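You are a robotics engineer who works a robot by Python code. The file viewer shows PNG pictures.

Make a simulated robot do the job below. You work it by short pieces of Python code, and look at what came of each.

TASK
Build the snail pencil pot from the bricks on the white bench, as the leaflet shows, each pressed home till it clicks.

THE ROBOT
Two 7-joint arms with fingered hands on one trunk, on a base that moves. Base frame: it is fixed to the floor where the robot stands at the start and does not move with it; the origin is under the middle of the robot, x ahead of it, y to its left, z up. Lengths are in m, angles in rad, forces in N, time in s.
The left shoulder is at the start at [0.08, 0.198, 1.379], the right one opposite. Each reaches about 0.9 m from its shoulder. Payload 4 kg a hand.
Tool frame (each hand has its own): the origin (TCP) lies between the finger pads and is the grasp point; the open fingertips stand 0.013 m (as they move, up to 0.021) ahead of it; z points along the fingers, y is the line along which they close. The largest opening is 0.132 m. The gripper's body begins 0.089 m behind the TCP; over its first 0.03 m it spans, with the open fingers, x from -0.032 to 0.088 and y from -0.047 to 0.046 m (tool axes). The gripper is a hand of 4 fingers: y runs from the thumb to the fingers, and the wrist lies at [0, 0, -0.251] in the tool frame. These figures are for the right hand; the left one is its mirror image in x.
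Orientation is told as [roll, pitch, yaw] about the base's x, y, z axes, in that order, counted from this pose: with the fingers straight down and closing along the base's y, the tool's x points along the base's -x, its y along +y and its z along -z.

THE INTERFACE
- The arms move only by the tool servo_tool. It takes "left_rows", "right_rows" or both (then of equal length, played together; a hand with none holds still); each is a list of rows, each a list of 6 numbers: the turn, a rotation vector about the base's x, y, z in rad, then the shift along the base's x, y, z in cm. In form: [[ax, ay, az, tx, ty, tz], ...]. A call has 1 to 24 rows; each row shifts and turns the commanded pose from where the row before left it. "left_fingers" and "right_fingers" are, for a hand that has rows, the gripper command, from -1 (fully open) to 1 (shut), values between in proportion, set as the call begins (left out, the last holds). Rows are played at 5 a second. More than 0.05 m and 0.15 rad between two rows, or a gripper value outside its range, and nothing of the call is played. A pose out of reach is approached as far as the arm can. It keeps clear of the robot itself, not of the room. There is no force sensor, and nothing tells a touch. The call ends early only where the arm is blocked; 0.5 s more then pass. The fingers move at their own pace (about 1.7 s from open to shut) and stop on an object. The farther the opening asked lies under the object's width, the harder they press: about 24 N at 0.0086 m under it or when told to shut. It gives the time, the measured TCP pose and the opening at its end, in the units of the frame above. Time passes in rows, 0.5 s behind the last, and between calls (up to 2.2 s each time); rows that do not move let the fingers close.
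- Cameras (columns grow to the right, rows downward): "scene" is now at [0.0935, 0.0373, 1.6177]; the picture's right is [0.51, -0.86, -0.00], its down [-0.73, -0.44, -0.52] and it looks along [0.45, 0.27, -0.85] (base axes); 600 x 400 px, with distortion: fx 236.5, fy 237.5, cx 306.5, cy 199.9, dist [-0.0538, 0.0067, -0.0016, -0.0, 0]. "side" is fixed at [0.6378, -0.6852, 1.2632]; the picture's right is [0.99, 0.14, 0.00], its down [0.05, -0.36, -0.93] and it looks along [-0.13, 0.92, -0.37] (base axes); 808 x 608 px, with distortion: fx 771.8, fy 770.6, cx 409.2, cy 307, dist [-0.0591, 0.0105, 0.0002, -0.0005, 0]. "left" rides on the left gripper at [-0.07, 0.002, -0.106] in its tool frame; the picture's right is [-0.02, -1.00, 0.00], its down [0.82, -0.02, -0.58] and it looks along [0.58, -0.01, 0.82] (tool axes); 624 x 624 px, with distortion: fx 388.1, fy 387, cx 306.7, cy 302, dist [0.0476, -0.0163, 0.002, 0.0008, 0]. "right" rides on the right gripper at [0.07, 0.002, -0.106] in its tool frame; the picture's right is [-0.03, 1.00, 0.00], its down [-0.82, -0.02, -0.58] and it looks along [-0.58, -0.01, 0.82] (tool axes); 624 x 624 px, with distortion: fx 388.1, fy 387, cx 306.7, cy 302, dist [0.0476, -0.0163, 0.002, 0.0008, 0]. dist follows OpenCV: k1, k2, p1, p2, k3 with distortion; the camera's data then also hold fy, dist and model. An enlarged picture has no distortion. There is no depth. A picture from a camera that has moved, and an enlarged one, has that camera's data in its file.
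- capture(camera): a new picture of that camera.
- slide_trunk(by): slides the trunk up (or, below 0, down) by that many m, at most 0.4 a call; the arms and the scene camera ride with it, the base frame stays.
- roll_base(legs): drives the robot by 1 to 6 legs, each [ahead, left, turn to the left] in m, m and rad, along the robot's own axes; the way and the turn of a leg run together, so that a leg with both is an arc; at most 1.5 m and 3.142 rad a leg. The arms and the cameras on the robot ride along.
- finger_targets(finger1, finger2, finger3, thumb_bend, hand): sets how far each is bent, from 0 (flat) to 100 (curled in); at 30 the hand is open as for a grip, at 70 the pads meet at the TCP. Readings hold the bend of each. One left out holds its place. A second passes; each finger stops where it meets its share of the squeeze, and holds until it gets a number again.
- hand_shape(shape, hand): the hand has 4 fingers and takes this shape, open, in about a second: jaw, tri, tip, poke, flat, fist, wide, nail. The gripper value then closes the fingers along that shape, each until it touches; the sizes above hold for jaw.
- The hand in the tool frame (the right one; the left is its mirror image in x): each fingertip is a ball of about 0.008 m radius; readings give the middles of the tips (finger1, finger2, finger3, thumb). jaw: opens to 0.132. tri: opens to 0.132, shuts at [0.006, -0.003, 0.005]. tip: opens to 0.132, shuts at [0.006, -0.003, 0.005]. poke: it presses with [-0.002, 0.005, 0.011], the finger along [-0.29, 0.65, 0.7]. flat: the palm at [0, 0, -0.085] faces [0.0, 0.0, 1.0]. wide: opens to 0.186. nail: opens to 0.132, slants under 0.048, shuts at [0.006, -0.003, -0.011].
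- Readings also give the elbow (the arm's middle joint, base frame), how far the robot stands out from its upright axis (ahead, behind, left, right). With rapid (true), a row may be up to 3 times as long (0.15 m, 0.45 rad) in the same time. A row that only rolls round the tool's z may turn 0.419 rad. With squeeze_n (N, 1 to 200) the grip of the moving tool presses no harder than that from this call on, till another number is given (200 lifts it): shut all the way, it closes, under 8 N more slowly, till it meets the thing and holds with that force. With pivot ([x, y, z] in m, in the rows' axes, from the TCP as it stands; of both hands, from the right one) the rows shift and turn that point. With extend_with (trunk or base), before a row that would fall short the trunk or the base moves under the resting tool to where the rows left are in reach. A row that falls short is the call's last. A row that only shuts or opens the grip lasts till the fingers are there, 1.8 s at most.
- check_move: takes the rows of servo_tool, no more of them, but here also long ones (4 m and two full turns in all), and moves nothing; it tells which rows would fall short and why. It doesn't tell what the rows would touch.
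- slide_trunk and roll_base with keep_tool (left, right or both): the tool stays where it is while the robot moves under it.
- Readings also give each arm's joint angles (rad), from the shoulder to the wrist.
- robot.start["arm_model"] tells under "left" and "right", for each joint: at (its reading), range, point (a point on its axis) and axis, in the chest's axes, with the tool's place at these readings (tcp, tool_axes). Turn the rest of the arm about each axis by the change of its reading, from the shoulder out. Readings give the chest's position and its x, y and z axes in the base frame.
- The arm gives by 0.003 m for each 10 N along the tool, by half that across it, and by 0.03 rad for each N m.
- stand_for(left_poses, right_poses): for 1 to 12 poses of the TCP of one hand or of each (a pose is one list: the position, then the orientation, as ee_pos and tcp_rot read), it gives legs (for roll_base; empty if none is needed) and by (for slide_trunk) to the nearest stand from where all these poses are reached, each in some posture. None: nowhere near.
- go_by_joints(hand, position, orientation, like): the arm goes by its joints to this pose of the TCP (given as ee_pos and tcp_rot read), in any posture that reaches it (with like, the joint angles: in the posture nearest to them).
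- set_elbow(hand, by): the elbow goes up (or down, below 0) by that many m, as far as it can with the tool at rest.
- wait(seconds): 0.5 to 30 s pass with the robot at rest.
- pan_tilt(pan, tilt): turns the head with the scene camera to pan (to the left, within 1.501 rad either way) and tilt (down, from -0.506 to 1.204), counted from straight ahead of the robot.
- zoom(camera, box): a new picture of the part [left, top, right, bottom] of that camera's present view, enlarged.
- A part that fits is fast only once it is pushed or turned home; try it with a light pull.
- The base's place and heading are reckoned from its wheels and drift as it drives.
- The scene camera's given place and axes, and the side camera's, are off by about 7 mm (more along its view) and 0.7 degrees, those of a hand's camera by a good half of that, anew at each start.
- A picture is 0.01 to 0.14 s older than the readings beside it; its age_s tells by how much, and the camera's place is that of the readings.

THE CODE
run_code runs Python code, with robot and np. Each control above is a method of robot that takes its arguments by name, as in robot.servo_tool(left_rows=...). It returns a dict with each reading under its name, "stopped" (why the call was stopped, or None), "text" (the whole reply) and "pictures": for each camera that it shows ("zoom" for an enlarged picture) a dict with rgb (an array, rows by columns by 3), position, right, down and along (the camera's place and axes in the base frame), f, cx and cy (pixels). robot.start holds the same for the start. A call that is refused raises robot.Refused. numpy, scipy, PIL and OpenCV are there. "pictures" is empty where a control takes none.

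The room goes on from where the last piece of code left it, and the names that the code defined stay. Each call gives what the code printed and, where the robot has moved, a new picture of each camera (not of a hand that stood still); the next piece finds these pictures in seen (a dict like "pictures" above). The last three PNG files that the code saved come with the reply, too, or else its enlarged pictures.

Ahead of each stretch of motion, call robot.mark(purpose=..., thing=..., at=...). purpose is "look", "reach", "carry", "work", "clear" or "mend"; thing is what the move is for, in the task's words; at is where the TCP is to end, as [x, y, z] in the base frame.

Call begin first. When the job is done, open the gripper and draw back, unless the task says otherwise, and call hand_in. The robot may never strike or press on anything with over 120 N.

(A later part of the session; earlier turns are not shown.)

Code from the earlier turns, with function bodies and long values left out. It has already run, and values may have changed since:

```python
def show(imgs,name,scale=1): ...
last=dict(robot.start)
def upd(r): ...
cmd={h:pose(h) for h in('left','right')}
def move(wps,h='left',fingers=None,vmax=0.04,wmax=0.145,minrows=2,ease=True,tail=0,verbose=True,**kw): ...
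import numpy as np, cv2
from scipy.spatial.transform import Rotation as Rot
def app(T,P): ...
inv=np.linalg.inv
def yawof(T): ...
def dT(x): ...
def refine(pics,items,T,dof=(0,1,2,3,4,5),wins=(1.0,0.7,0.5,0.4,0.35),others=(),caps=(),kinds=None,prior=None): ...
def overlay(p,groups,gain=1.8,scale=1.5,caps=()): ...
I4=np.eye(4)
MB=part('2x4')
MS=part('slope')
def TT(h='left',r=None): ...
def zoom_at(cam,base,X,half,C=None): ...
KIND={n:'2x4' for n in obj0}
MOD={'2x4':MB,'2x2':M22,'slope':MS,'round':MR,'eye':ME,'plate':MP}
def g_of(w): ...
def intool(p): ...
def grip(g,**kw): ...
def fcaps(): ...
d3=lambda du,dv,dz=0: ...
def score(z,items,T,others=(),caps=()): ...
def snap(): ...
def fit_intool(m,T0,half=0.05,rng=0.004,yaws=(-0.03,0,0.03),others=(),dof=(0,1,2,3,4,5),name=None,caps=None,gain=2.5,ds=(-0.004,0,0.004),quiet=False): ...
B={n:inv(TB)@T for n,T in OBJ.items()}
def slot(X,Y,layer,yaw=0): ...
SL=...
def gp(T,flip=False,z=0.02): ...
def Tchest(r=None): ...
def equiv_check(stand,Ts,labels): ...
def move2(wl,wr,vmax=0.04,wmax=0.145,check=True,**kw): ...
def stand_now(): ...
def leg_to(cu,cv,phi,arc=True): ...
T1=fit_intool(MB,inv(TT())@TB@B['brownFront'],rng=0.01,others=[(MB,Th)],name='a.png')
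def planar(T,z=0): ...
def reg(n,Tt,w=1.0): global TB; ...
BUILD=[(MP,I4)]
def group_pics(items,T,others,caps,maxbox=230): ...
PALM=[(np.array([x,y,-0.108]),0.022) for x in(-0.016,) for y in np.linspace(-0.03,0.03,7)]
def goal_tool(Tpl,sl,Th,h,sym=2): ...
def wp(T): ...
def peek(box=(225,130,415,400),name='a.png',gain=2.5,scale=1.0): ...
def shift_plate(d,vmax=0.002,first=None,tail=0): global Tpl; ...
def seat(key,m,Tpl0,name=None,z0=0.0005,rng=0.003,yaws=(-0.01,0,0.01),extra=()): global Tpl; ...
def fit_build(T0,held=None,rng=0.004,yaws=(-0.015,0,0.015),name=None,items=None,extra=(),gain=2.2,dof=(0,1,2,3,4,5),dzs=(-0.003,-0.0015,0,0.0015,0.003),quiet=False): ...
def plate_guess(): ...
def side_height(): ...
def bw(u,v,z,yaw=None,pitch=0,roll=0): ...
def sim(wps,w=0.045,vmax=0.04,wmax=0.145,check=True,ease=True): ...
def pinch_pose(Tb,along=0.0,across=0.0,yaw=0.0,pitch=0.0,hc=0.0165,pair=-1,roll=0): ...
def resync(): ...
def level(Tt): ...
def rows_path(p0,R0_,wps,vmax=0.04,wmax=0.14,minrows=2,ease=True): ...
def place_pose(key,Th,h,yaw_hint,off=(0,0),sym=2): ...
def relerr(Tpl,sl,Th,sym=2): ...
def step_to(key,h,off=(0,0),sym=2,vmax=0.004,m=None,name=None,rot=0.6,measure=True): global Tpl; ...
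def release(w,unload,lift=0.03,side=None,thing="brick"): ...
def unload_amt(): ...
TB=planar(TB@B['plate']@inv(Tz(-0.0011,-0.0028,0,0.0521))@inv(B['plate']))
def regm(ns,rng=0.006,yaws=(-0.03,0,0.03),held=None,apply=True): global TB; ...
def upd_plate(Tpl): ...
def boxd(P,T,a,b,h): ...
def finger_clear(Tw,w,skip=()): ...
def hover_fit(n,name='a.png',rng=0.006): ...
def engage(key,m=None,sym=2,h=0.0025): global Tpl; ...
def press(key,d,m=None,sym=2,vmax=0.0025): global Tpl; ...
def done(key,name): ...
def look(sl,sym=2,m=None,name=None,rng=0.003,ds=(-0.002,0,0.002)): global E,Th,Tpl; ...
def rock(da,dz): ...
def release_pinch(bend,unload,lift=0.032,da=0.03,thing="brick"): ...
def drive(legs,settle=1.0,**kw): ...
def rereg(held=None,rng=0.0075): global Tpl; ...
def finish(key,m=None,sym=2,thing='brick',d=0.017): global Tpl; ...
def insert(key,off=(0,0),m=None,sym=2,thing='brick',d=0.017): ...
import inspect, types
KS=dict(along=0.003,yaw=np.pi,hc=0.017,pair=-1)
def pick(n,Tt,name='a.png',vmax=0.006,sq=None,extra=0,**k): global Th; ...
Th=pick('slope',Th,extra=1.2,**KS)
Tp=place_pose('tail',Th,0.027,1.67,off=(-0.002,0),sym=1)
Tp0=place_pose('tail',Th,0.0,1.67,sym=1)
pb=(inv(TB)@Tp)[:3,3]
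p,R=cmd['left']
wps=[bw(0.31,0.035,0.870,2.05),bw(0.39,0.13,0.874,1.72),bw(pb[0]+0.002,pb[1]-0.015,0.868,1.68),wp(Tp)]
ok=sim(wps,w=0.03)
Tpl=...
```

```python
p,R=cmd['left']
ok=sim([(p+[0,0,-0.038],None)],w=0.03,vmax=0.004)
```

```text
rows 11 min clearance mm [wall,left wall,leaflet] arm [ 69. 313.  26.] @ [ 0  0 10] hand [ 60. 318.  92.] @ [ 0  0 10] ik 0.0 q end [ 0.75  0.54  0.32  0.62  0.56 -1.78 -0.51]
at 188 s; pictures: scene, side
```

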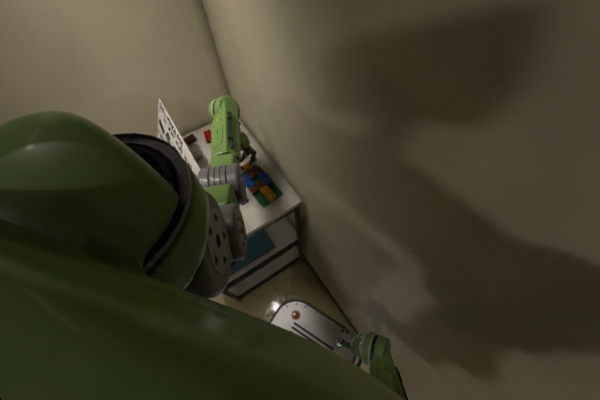

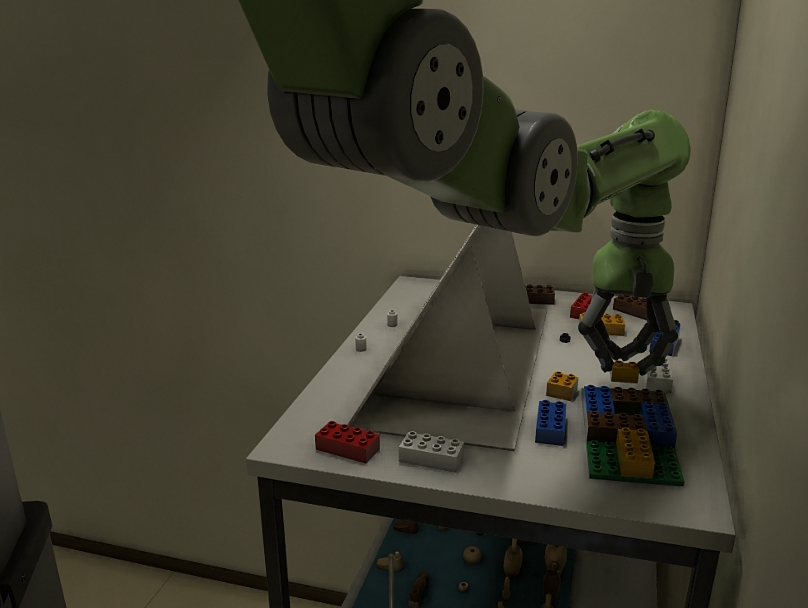

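```python
res=insert('tail',off=(-0.0012,0),m=MS,sym=1,thing="yellow slope brick",d=0.011)
print(res)
if res is not None: seat('tail',MS,Tpl,name='a.png')
```

```text
plate at [0.3976 0.1593] -1.4681 z 0.7984
t 189.7 rows 7 pos [0.7823 0.1963 0.8342] err mm [0.1 0.8 0.4] rot err [ 0.002   0.0047 -0.0039] open 0.0174 q [0.747, 0.482, 0.401, 0.658, 0.597, -1.869, -0.471]
build fit: moved mm [-0.46  0.56 -0.33] rot [ 0.0013 -0.0014  0.0011] 1.93 4 2276 2300 0.064 
fit mm [-14.61   1.5   20.57] rot [-0.0112 -0.0022 -3.141 ] 0.769 1.92 202 207 0.055
held vs slot (plate axes): mm [-0.97 -0.41  6.81] rot [ 0.0006  0.011  -0.0019]
plate in bench [0.3988 0.1594 0.8001] tips in part [[3.7, 19.8, 16.3], [-32.7, 3.1, 16.2], [-32.4, -6.6, 16.3], [4.4, -20.4, 16.5]]
t 191.0 rows 6 pos [0.7832 0.1952 0.8309] err mm [0.6 0.7 1.4] rot err [ 0.001   0.0038 -0.0019] open 0.0175 q [0.745, 0.487, 0.393, 0.653, 0.59, -1.857, -0.475]
build fit: moved mm [-0.5  -0.55 -0.4 ] rot [-0.0001  0.0002 -0.0043] 1.92 4 2231 2255 0.066 
fit mm [-13.91   1.52  20.28] rot [-0.0304 -0.0113 -3.1235] 0.803 1.85 195 203 0.058
held vs slot (plate axes): mm [-0.23  0.2   4.16] rot [ 0.0065  0.0231 -0.0148]
plate in bench [0.399  0.1598 0.7998] tips in part [[3.8, 20.0, 15.9], [-32.3, 2.6, 15.5], [-31.8, -7.1, 15.7], [4.5, -20.3, 16.0]]
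plate at [0.399  0.1598] -1.4705 z 0.7998
t 192.7 rows 6 pos [0.7841 0.1956 0.8255] err mm [1.5 1.1 7. ] rot err [-0.0021 -0.0001  0.0011] open 0.0177 q [0.747, 0.518, 0.33, 0.67, 0.586, -1.841, -0.483]
build fit: moved mm [-0.19  0.94  1.07] rot [ 0.002  -0.0078  0.0004] 1.79 4 2129 2163 0.064 
fit mm [-14.11   1.43  19.34] rot [-0.024  -0.0085 -3.1268] 0.789 1.9 172 178 0.052
held vs slot (plate axes): mm [-0.23  0.21  0.4 ] rot [ 0.0084  0.0182 -0.009 ]
plate in bench [0.3999 0.1601 0.7994] tips in part [[3.8, 20.0, 15.0], [-32.4, 2.8, 14.7], [-31.9, -6.9, 14.9], [4.4, -20.3, 15.0]]
0.0004002020750806228
build fit: moved mm [0.01 0.   0.01] rot [ 0.0001 -0.0002  0.    ] 2.19 4 2051 2075 0.064 
tail height mm -0.02 (res 0.09 ) free fit [-0.23  0.19  0.41] [ 0.008   0.0181 -0.008 ] 173 178 0.053
at 193 s; pictures: scene, left, side, a.png
```

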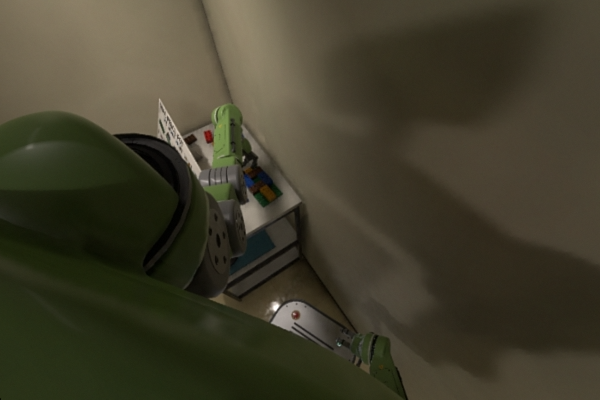

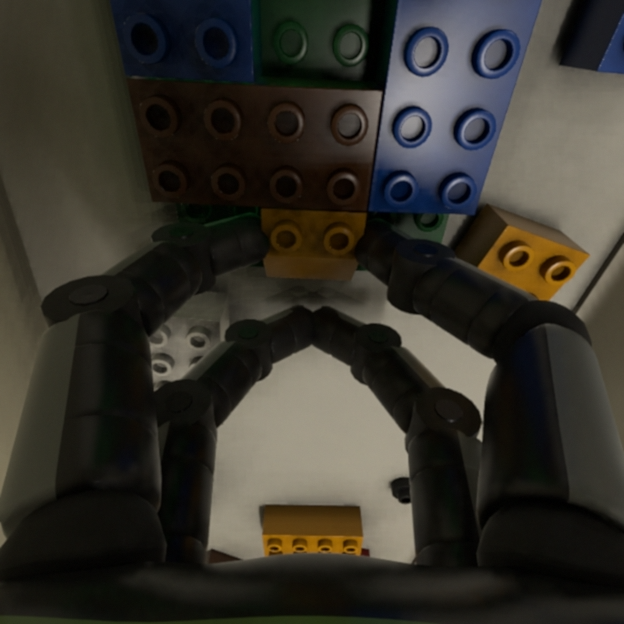

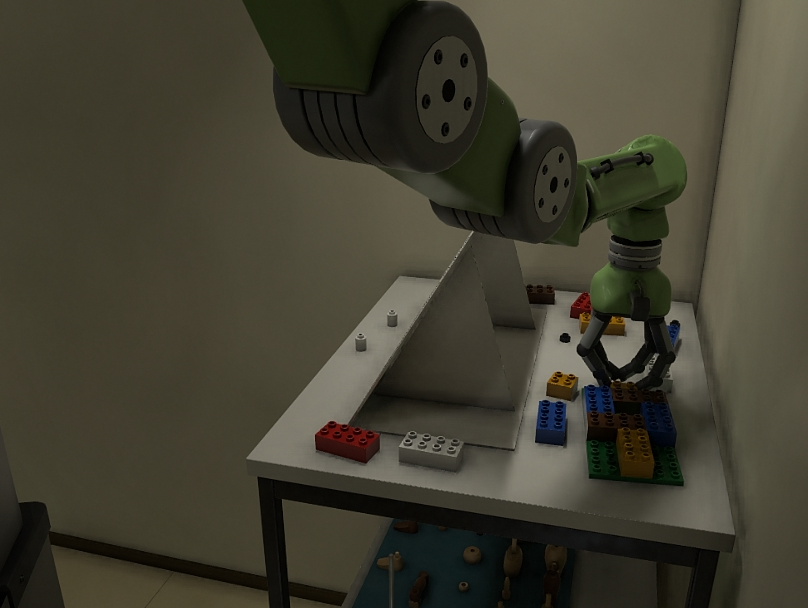

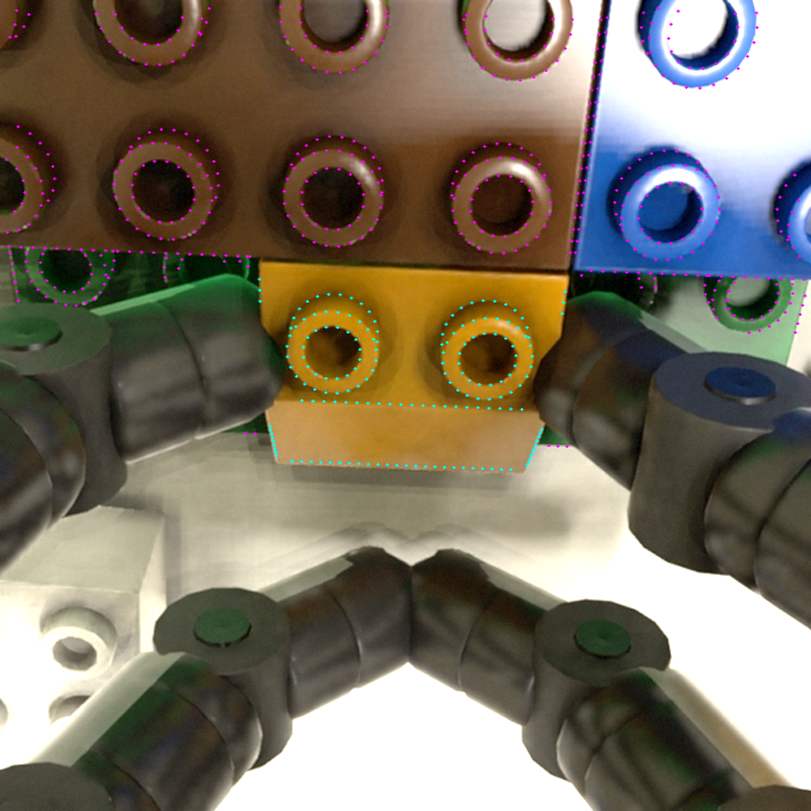

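```python
rock(-0.025,0.004)
Tpl=plate_guess();look(SL['tail'],1,MS,ds=(-0.003,-0.0015,0,0.0015));seat('tail',MS,Tpl,name='a.png')
```

```text
idle pair dz -0.004899860069375261
t 193.9 rows 5 pos [0.7836 0.1957 0.8244] err mm [ 1.   1.1 10.3] rot err [ 0.0009  0.0018 -0.0048] open 0.0178 q [0.754, 0.569, 0.297, 0.625, 0.592, -1.829, -0.499]
build fit: moved mm [0.4  0.17 0.83] rot [ 0.0007 -0.007  -0.0018] 2.03 4 2128 2155 0.064 
fit mm [-14.29   1.47  18.92] rot [-0.0587 -0.0047 -3.1338] 0.774 2.11 171 175 0.056
held vs slot (plate axes): mm [-0.3   0.2   0.21] rot [ 0.0054  0.0175 -0.0052]
plate in bench [0.3992 0.1594 0.7991] tips in part [[3.4, 19.9, 14.7], [-32.8, 2.9, 13.6], [-32.5, -6.8, 13.7], [4.4, -20.0, 15.4]]
build fit: moved mm [0.01 0.   0.02] rot [ 0.0001 -0.0004  0.    ] 2.14 4 2028 2055 0.064 
tail height mm -0.06 (res 0.077 ) free fit [-0.3   0.2   0.22] [ 0.0065  0.0175 -0.0063] 170 176 0.054
at 194 s; pictures: scene, side, a.png
```

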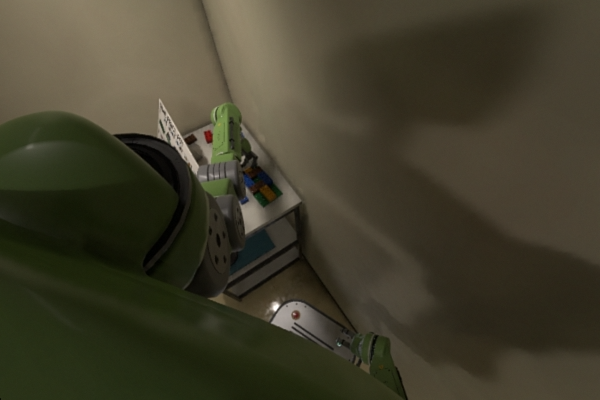

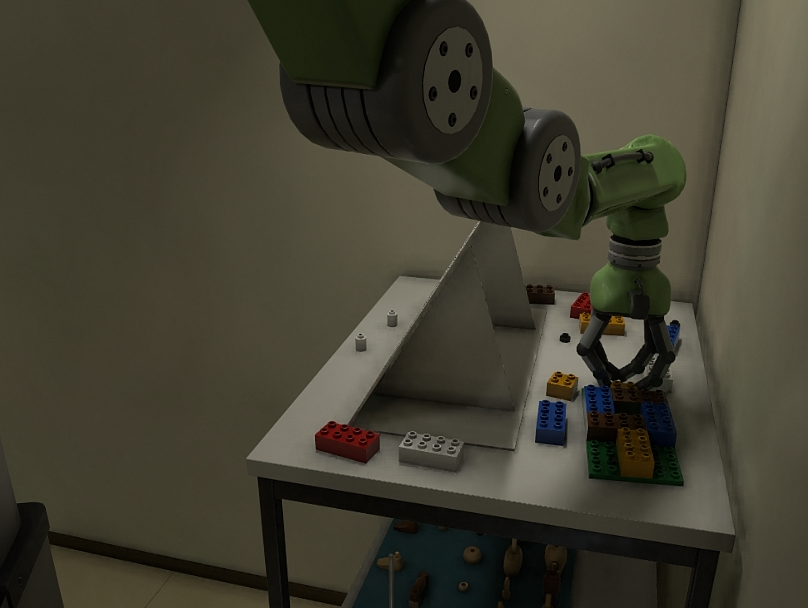

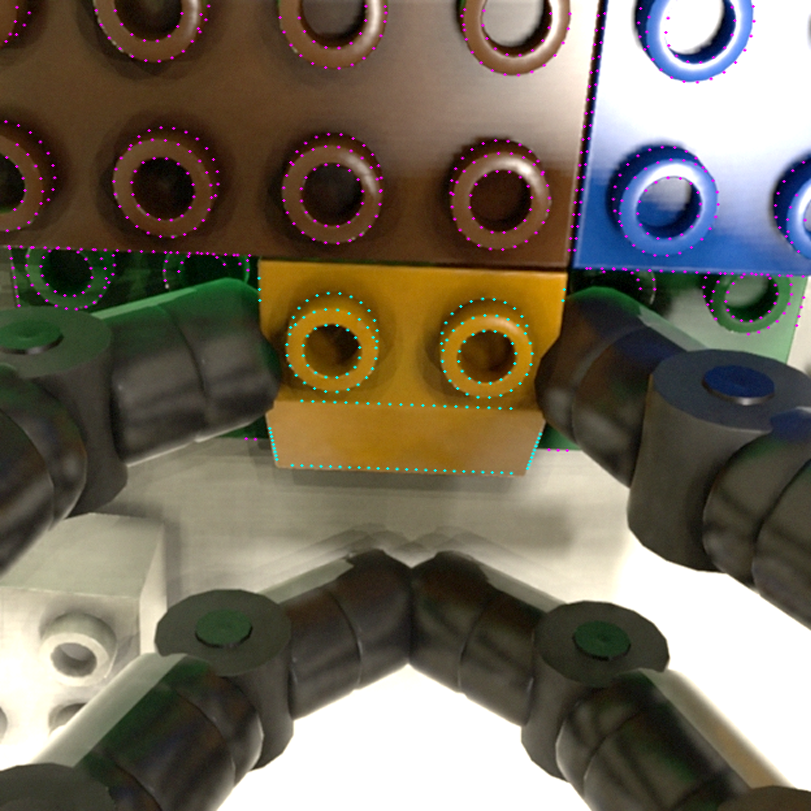

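```python
release_pinch(58.5,unload_amt(),lift=0.034,da=0.025,thing="yellow slope brick");done('tail','slope')
Tpl=plate_guess();seat('tail',MS,Tpl,name='a.png',rng=0.004,yaws=np.arange(-0.03,0.031,0.01));upd_plate(Tpl)
def tiltfit(key,m,dof=(2,3,4),half=0.03):
    sl=SL[key];its=[it for it in BUILD if it[1] is not sl];oth=[(mm,Tpl@L) for mm,L in its];caps=fcaps()+PALM
    z=intool(zoom_at('left',intool(seen['left']),app(Tpl@sl,[0,0,m['H']/2]),half))
    T2,inf2=refine(z,[(m,I4)],Tpl@sl,others=oth,caps=caps,wins=(0.6,0.45,0.35),dof=dof);E2=inv(Tpl@sl)@T2
    print(key,'fit',np.round(E2[:3,3]*1000,2),np.round(Rot.from_matrix(E2[:3,:3]).as_rotvec(),4),inf2['n'],inf2['tot'],inf2['med']);return z
z=tiltfit('tail',MS)
show(overlay(z,[([(MS,I4)],Tpl@SL['tail'])],gain=2.5,scale=1.5,caps=fcaps()+PALM),'b.png')
```

```text
196.7 [[-0.018, 0.0276, 0.006], [0.018, 0.0046, 0.0041], [0.0177, -0.0051, 0.004], [-0.0181, -0.0288, 0.0045]]
t 198.3 rows 6 pos [0.7833 0.1938 0.8555] err mm [ 0.7 -0.7 -2.5] rot err [-0.0011  0.0028  0.0031] open 0.041 q [0.747, 0.452, 0.449, 0.717, 0.656, -1.981, -0.408]
build fit: moved mm [ 1.52 -1.71 -0.03] rot [ 0.0005 -0.0051  0.0174] 2.57 4 2190 2204 0.071 
tail height mm 0.13 (res 0.122 ) free fit [-0.03  0.22  0.75] [ 0.0073  0.0124 -0.0013] 222 226 0.06
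plate at [0.3974 0.1581] -1.4532 z 0.7983
tail fit [0.   0.   0.85] [-0.002   0.0114  0.    ] 224 227 0.059
at 198 s; pictures: scene, left, side, a.png, b.png
```

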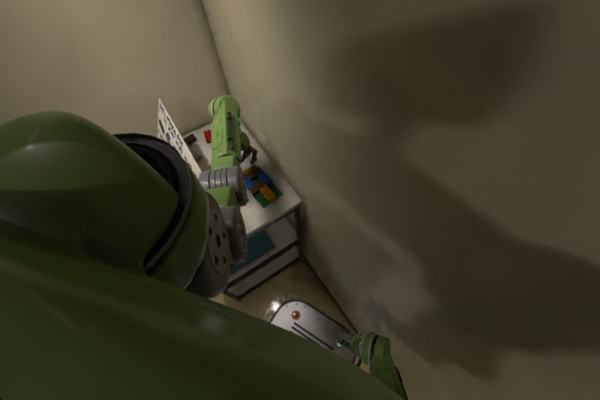

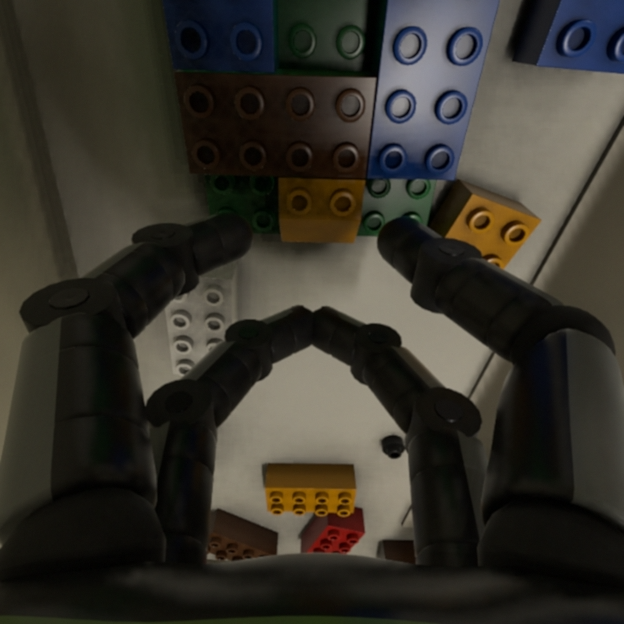

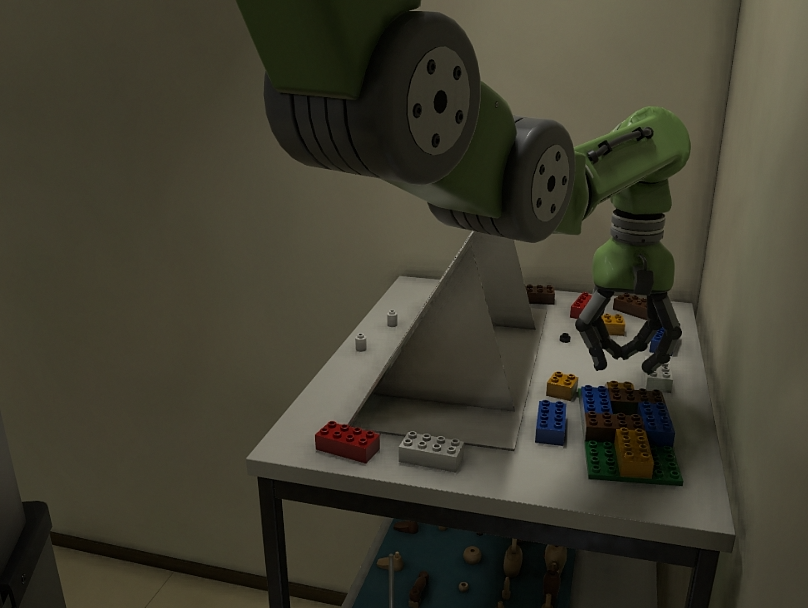

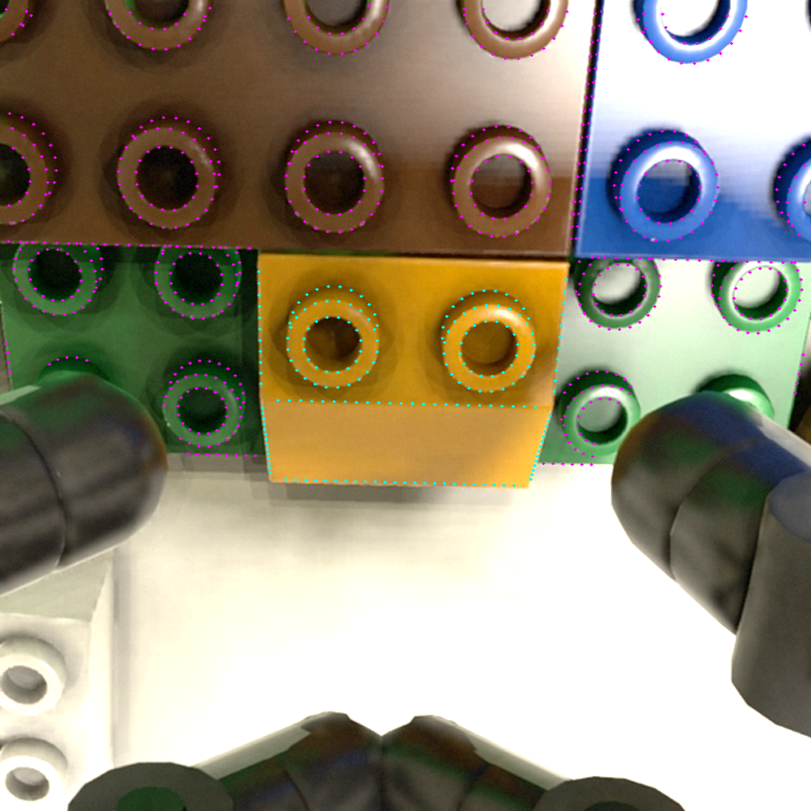

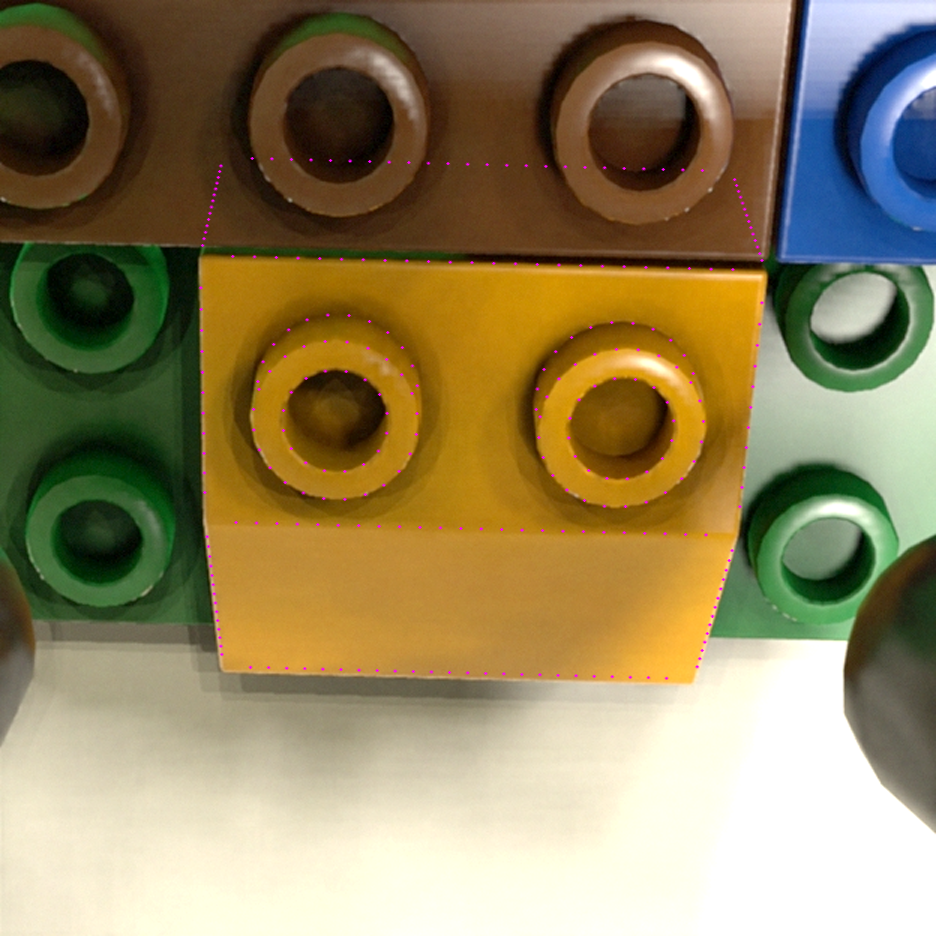

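```python
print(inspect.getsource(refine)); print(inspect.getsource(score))
def localfit(key,m,half=0.04,dofs=((2,),(2,3,4),(0,1,2),(0,1,2,3,4,5)),c=None):
    sl=SL[key];its=[it for it in BUILD if it[1] is not sl];caps=fcaps()+PALM
    z=intool(zoom_at('left',intool(seen['left']),app(Tpl@sl,c if c is not None else [0,0,m['H']]),half))
    T1,inf=refine(z,its,Tpl,others=[(m,Tpl@sl)],caps=caps,wins=(0.6,0.45,0.35,0.35),dof=(0,1,2,3,4,5))
    D=inv(Tpl)@T1;print('local build',np.round(D[:3,3]*1000,2),np.round(Rot.from_matrix(D[:3,:3]).as_rotvec(),4),inf['n'],inf['med'],'shift at slot',np.round((app(D,sl[:3,3]+[0,0,m['H']])-sl[:3,3]-[0,0,m['H']])*1000,2))
    oth=[(mm,T1@L) for mm,L in its]
    for dof in dofs:
        T2,inf2=refine(z,[(m,I4)],T1@sl,others=oth,caps=caps,wins=(0.7,0.6,0.45,0.35,0.35),dof=dof);E2=inv(T1@sl)@T2
        print(key,dof,np.round(E2[:3,3]*1000,2),np.round(Rot.from_matrix(E2[:3,:3]).as_rotvec(),4),inf2['n'],inf2['tot'],inf2['med'])
    return z,T1
z,T1=localfit('tail',MS,c=[0.008,0,0.019])
z,T1=localfit('tail',MS,half=0.03,c=[0.008,0,0.019])
show(overlay(z,[(BUILD,T1)],gain=2.5,scale=1.7,caps=fcaps()+PALM),'b.png')
for k in('a','c'):localfit(k,MB,half=0.045,dofs=((2,),(0,1,2,3,4,5)))
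```

```text
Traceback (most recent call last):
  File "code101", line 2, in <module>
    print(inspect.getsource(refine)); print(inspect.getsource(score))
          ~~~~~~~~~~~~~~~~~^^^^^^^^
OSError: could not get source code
at 198 s; pictures: none, as the robot has not moved
```

```python
def localfit(key,m,half=0.04,dofs=((2,),(2,3,4),(0,1,2),(0,1,2,3,4,5)),c=None):
    sl=SL[key];its=[it for it in BUILD if it[1] is not sl];caps=fcaps()+PALM
    z=intool(zoom_at('left',intool(seen['left']),app(Tpl@sl,c if c is not None else [0,0,m['H']]),half))
    T1,inf=refine(z,its,Tpl,others=[(m,Tpl@sl)],caps=caps,wins=(0.6,0.45,0.35,0.35),dof=(0,1,2,3,4,5))
    D=inv(Tpl)@T1;print('local build',np.round(D[:3,3]*1000,2),np.round(Rot.from_matrix(D[:3,:3]).as_rotvec(),4),inf['n'],inf['med'],'shift at slot',np.round((app(D,sl[:3,3]+[0,0,m['H']])-sl[:3,3]-[0,0,m['H']])*1000,2))
    oth=[(mm,T1@L) for mm,L in its]
    for dof in dofs:
        T2,inf2=refine(z,[(m,I4)],T1@sl,others=oth,caps=caps,wins=(0.7,0.6,0.45,0.35,0.35),dof=dof);E2=inv(T1@sl)@T2
        print(key,dof,np.round(E2[:3,3]*1000,2),np.round(Rot.from_matrix(E2[:3,:3]).as_rotvec(),4),inf2['n'],inf2['tot'],inf2['med'])
    return z,T1
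z,T1=localfit('tail',MS,c=[0.008,0,0.019])
z,T1=localfit('tail',MS,half=0.03,c=[0.008,0,0.019])
show(overlay(z,[(BUILD,T1)],gain=2.5,scale=1.7,caps=fcaps()+PALM),'b.png')
for k in('a','c'):localfit(k,MB,half=0.045,dofs=((2,),(0,1,2,3,4,5)))
```

```text
local build [0.08 0.11 0.17] [ 0.0029 -0.0015  0.0006] 639 0.061 shift at slot [ 0.04 -0.01  0.05]
tail (2,) [0.   0.   0.17] [-0.  0. -0.] 189 202 0.11
tail (2, 3, 4) [-0.   -0.    0.85] [-0.0038  0.0113  0.    ] 224 226 0.063
tail (0, 1, 2) [0.33 0.09 1.06] [-0.  0. -0.] 224 226 0.082
tail (0, 1, 2, 3, 4, 5) [-0.13  0.16  0.62] [ 0.0038  0.0134 -0.0015] 218 220 0.057
local build [0.09 0.13 0.21] [ 0.0021 -0.0007  0.001 ] 415 0.056 shift at slot [ 0.07 -0.01  0.16]
tail (2,) [0.   0.   0.26] [-0. -0.  0.] 198 202 0.101
tail (2, 3, 4) [-0.   -0.    0.81] [-0.0032  0.0105  0.    ] 224 227 0.059
tail (0, 1, 2) [0.31 0.08 1.02] [-0. -0.  0.] 223 226 0.065
tail (0, 1, 2, 3, 4, 5) [-0.11  0.14  0.62] [ 0.0036  0.0123 -0.0019] 223 225 0.048
local build [ 0.05 -0.    0.08] [-0.0005 -0.0008 -0.0006] 746 0.079 shift at slot [0.04 0.04 0.04]
a (2,) [ 0.   -0.   -0.07] [-0.  0.  0.] 467 489 0.085
a (0, 1, 2, 3, 4, 5) [-0.22  0.17  0.2 ] [0.0094 0.0085 0.0034] 468 490 0.076
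local build [-0.06 -0.13 -0.37] [-0.0014 -0.0008 -0.0007] 422 0.065 shift at slot [-0.11 -0.07 -0.35]
c (2,) [-0.   -0.   -0.11] [0. 0. 0.] 426 443 0.094
c (0, 1, 2, 3, 4, 5) [-0.13  0.28 -0.22] [ 0.0142  0.0083 -0.0021] 427 442 0.077
at 198 s; pictures: b.png
```

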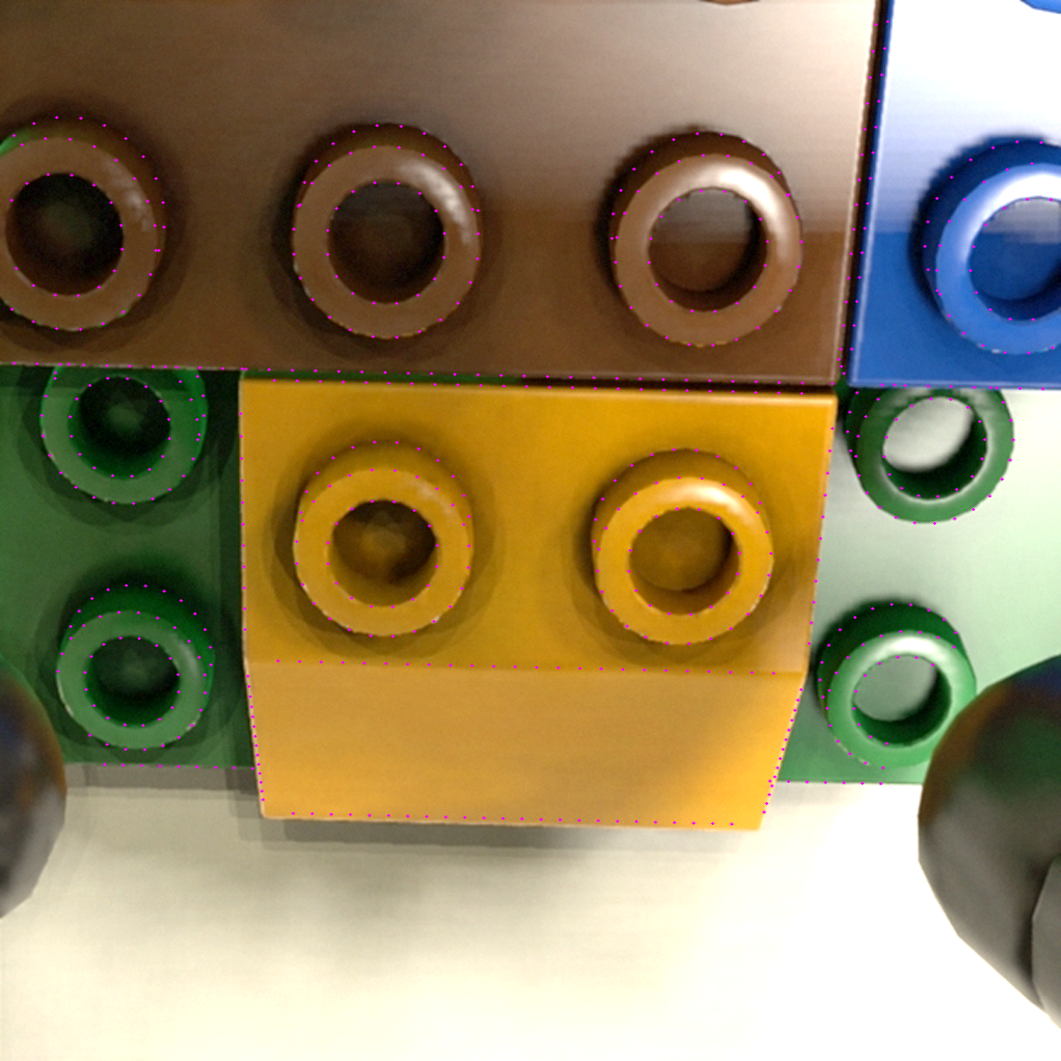

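```python
KR=dict(yaw=np.pi/2,hc=0.017,pair=1)
for n in('redNear','whiteNear'):
    Tg=TB@pinch_pose(B[n],**KR);print(n,(inv(TB)@Tg)[:3,3],yawof(inv(TB)@Tg));finger_clear(Tg,0.076,skip=(n,))
    Thx=inv(Tg)@TB@B[n]
    key,yh=('f',0.1) if n=='redNear' else('e',1.67)
    Tp0=place_pose(key,Thx,0,yh);print(' place',(inv(TB)@Tp0)[:3,3],yawof(inv(TB)@Tp0));finger_clear(Tp0,0.076)
Tg=TB@pinch_pose(B['redNear'],**KR);Thv=Tg.copy();Thv[2,3]+=0.036
resync()
wps=[bw(0.39,0.13,0.868,1.6),bw(0.325,0.04,0.864,1.5),bw(0.2,0.03,0.860,1.42),wp(Thv)]
print(sim(wps,w=0.076))
```

```text
redNear [0.0961 0.0289 0.8203] 1.3857681816654286
hand clearance mm {'whiteNear': np.float64(2.7), 'leaflet': np.float64(34.0), 'blueMid': np.float64(154.5), 'plate': np.float64(200.9)}
 place [0.4076 0.1915 0.8466] 0.11763157968079678
hand clearance mm {'b': np.float64(4.1), 'd': np.float64(4.1), 'tail': np.float64(4.1), 'a': np.float64(10.3)}
whiteNear [0.192  0.0336 0.8203] 1.5132891914635558
hand clearance mm {'redNear': np.float64(0.8), 'leaflet': np.float64(15.2), 'blueMid': np.float64(74.0), 'plate': np.float64(106.8)}
 place [0.4173 0.1262 0.8466] 1.688427906475693
hand clearance mm {'d': np.float64(4.1), 'body': np.float64(10.3), 'b': np.float64(10.3), 'c': np.float64(11.9)}
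rows 16 min clearance mm [wall,left wall,leaflet] arm [ 65. 325.  23.] @ [3 0 9] hand [ 48. 331.  14.] @ [ 3  0 10] ik 0.0 q end [ 1.44 -0.56  0.74  1.67  0.88 -2.35 -1.17]
True
at 198 s; pictures: scene, side
```

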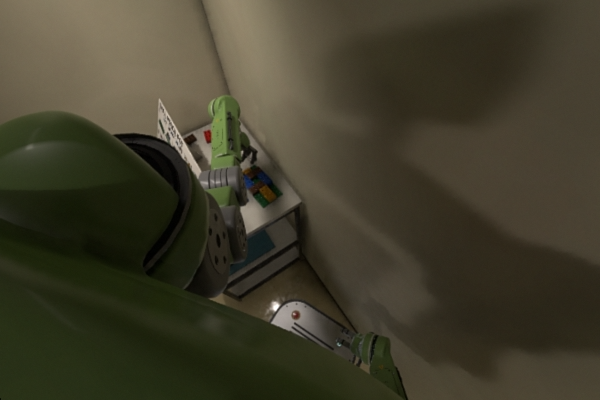

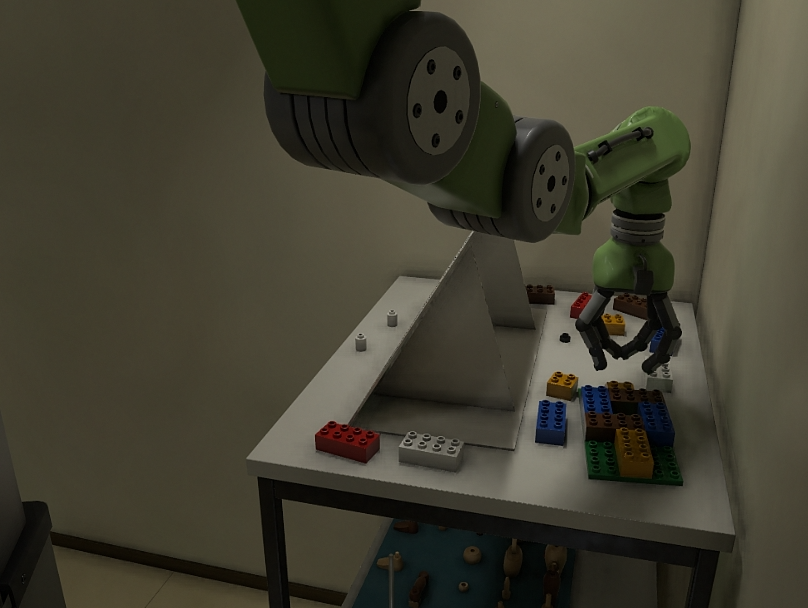

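```python
wps=[bw(0.39,0.13,0.868,1.6),bw(0.325,0.038,0.864,1.5),bw(0.2,0.024,0.860,1.42),wp(Thv)]
if sim(wps,w=0.074):
    robot.mark(purpose="reach",thing="red brick",at=[float(x) for x in Tg[:3,3]])
    r=move(wps,fingers=g_of(0.074),tail=1)
    if not r['stopped']: Th=hover_fit('redNear');print(last['left_fingertips'])
```

```text
rows 16 min clearance mm [wall,left wall,leaflet] arm [ 65. 325.  27.] @ [3 0 9] hand [ 49. 331.  19.] @ [ 3  0 10] ik 0.0 q end [ 1.44 -0.56  0.74  1.68  0.88 -2.35 -1.17]
t 202.5 rows 17 pos [0.4613 0.0134 0.8574] err mm [-1.8  0.5  1.1] rot err [ 0.0003 -0.0022 -0.0036] open 0.0738 q [1.452, -0.576, 0.775, 1.655, 0.881, -2.354, -1.182]
fit mm [19.48  3.55 59.54] rot [-0.0006 -0.0014  1.5708] 0.99 3.08 606 648 0.075
redNear vs map mm [ 2.1  1.1 -0.4] -0.004
[[-0.0186, 0.0438, 0.0043], [0.0172, 0.0448, 0.0043], [0.0177, -0.0459, 0.0055], [-0.019, -0.0446, 0.0048]]
at 202 s; pictures: scene, left, side, a.png
```

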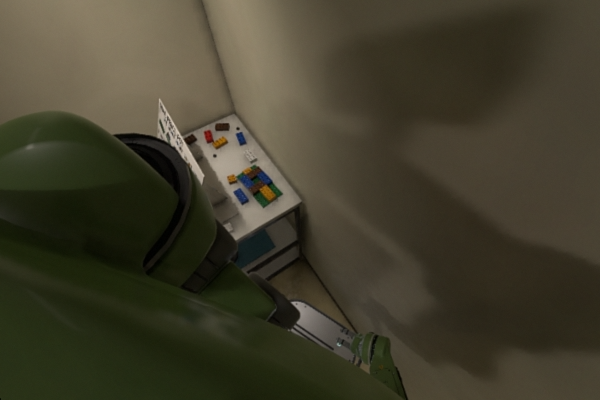

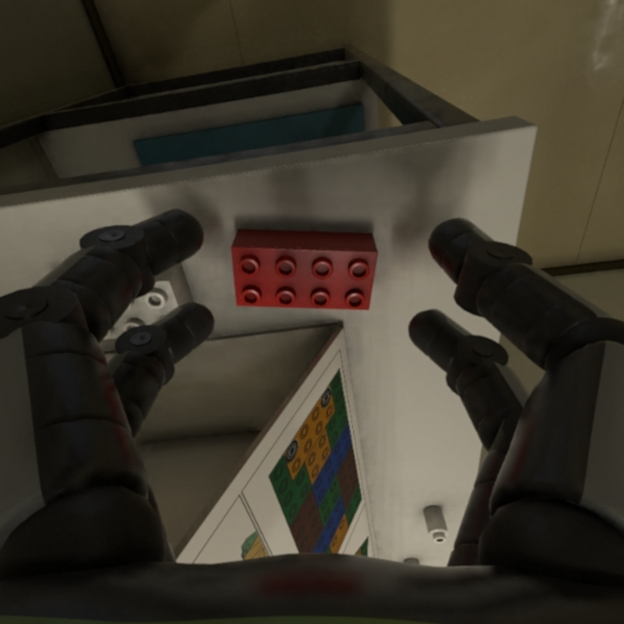

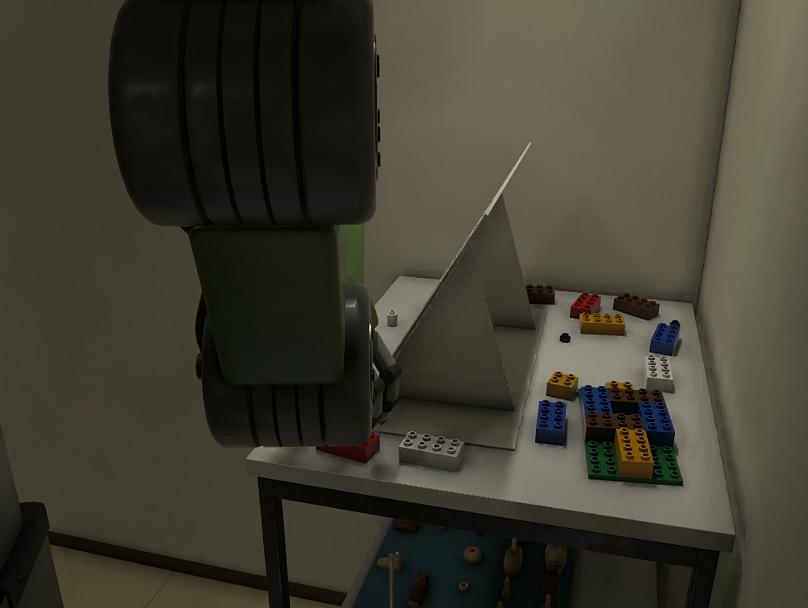

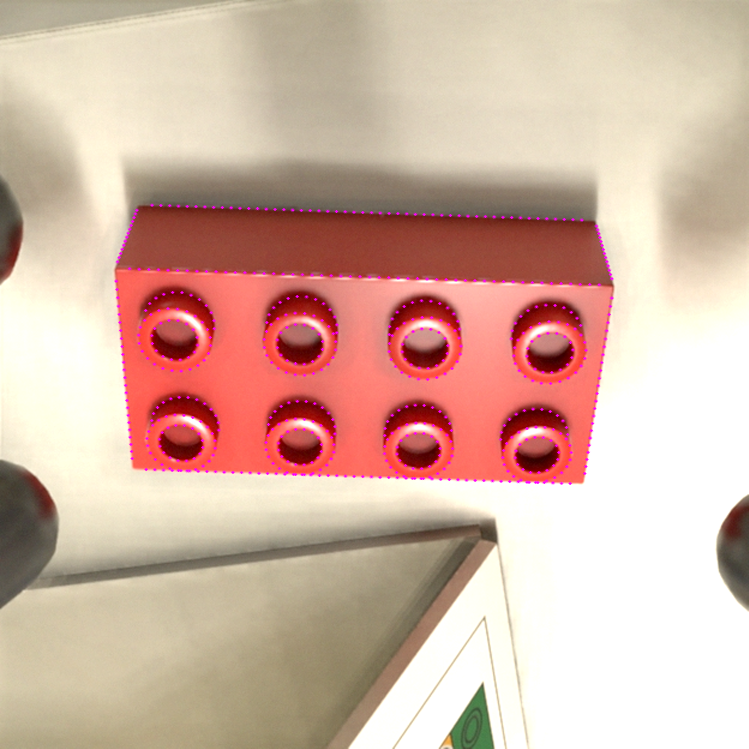

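```python
Th=pick('redNear',Th,extra=1.2,**KR)
```

```text
t 204.7 rows 8 pos [0.4661 0.0121 0.8223] err mm [ 1.6 -2.1  2.1] rot err [-0.0003 -0.0041 -0.0036] open 0.0738 q [1.435, -0.511, 0.627, 1.653, 0.785, -2.211, -1.262]
grip 210.4 0.0155 [[-0.0183, 0.0068, 0.0049], [0.0185, 0.0358, 0.0057], [0.0176, -0.0363, 0.0048], [-0.0193, -0.0033, 0.0046]] [71.0, 53.0, 53.0, 70.0] None
[[-0.0183, 0.0068, 0.0049], [0.0185, 0.0358, 0.0057], [0.0176, -0.0363, 0.0048], [-0.0193, -0.0033, 0.0046]] [71.0, 53.0, 53.0, 70.0]
fit mm [18.37 -0.07 22.  ] rot [-0.0027 -0.0035  1.5705] 0.843 2.1 427 499 0.06
tips in part [[6.9, -36.7, 17.0], [35.9, 0.1, 16.3], [-36.2, -0.8, 17.2], [-3.2, -37.7, 17.2]]
at 214 s; pictures: scene, left, side, a.png
```

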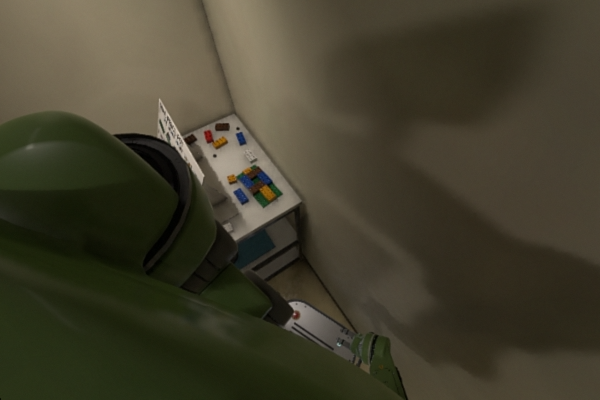

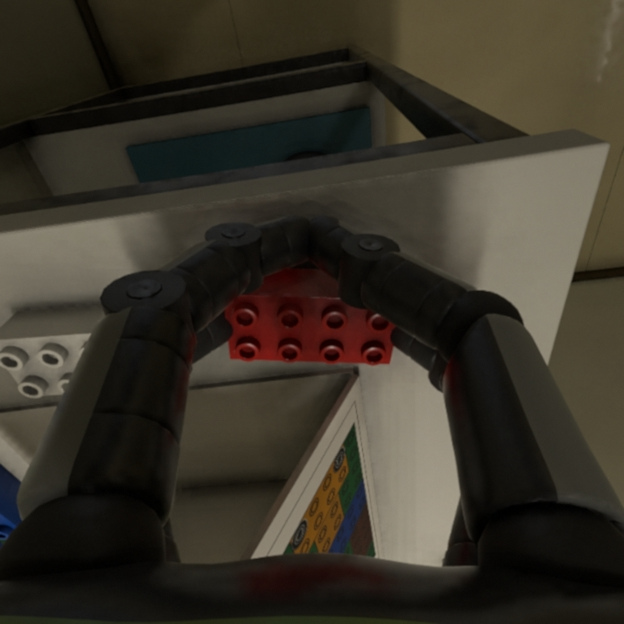

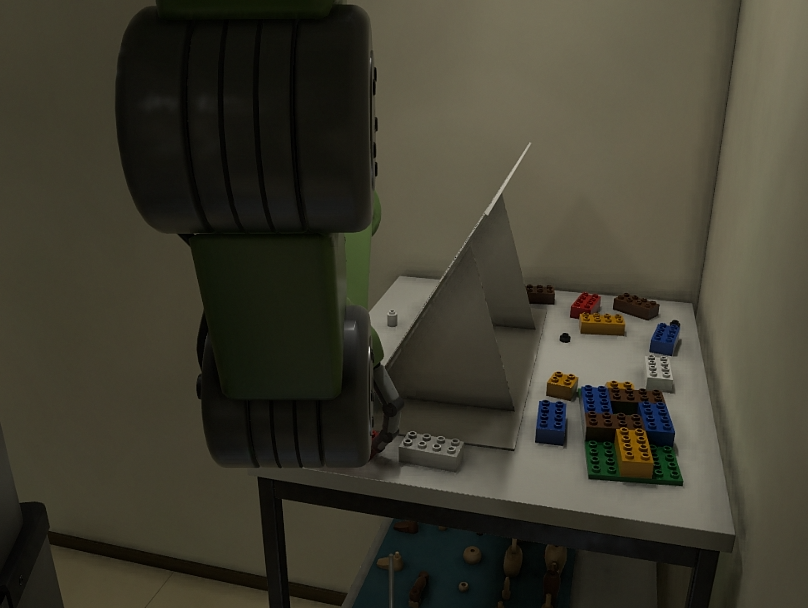

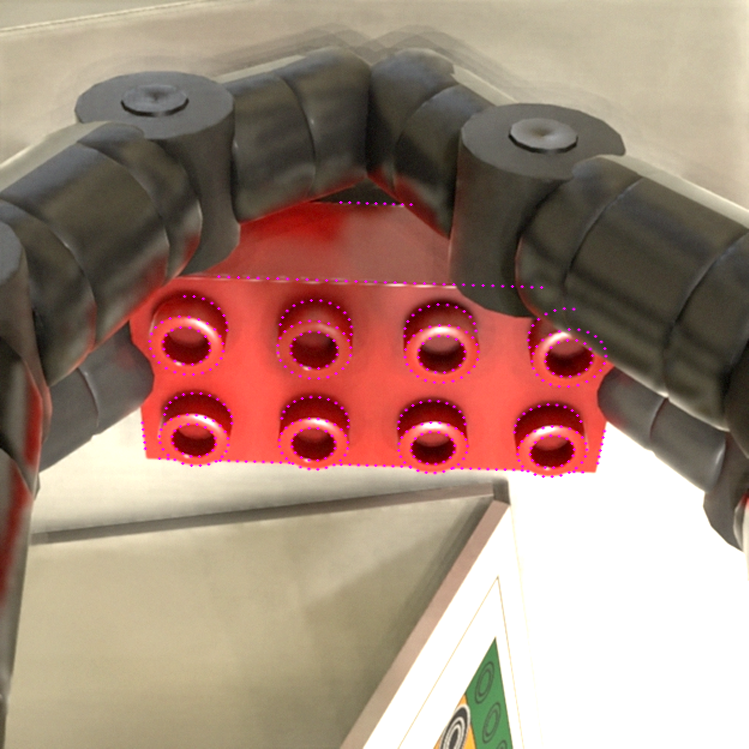

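```python
Tp=place_pose('f',Th,0.015,0.1);Tp0=place_pose('f',Th,0.0,0.1);pb=(inv(TB)@Tp)[:3,3];print(pb,yawof(inv(TB)@Tp))
p,R=cmd['left']
wps=[(p+d3(0.002,-0.003,0.038),None),bw(0.2,0.024,0.861,1.3),bw(0.325,0.04,0.868,0.85),bw(0.39,0.13,0.874,0.4),bw(pb[0]-0.003,pb[1]-0.012,0.870,0.14),wp(Tp)]
if sim(wps,w=0.062):
    robot.mark(purpose="carry",thing="red brick",at=[float(x) for x in Tp0[:3,3]])
    r=move(wps,tail=1)
    if not r['stopped']:
        Tpl=plate_guess();look(SL['f'],2,MB,name='a.png',rng=0.005)
```

```text
[0.4071 0.1914 0.8615] 0.11731299967149071
rows 16 min clearance mm [wall,left wall,leaflet] arm [ 49. 378.  28.] @ [15 15  5] hand [ 53. 362.  19.] @ [15 15  3] ik 0.0 q end [ 0.66  0.28  0.42  1.06  0.77 -2.19 -1.76]
t 221.1 rows 17 pos [0.7952 0.1301 0.8626] err mm [ 1.7 -1.1  1.1] rot err [-0.0015 -0.003  -0.0003] open 0.0155 q [0.658, 0.26, 0.445, 1.065, 0.784, -2.201, -1.756]
build fit: moved mm [-1.37 -0.88  0.48] rot [-0.0047 -0.0019  0.0008] 2.25 6 4733 4810 0.065 
fit mm [18.59 -0.14 22.12] rot [-0.0038 -0.0029  1.57  ] 0.861 1.75 467 500 0.049
held vs slot (plate axes): mm [ 2.51  2.72 15.75] rot [ 0.0074 -0.0006 -0.0007]
plate in bench [0.3964 0.1594 0.7988] tips in part [[6.9, -37.0, 17.1], [35.9, -0.2, 16.4], [-36.2, -1.0, 17.3], [-3.2, -38.0, 17.4]]
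at 230 s; pictures: scene, left, side, a.png
```

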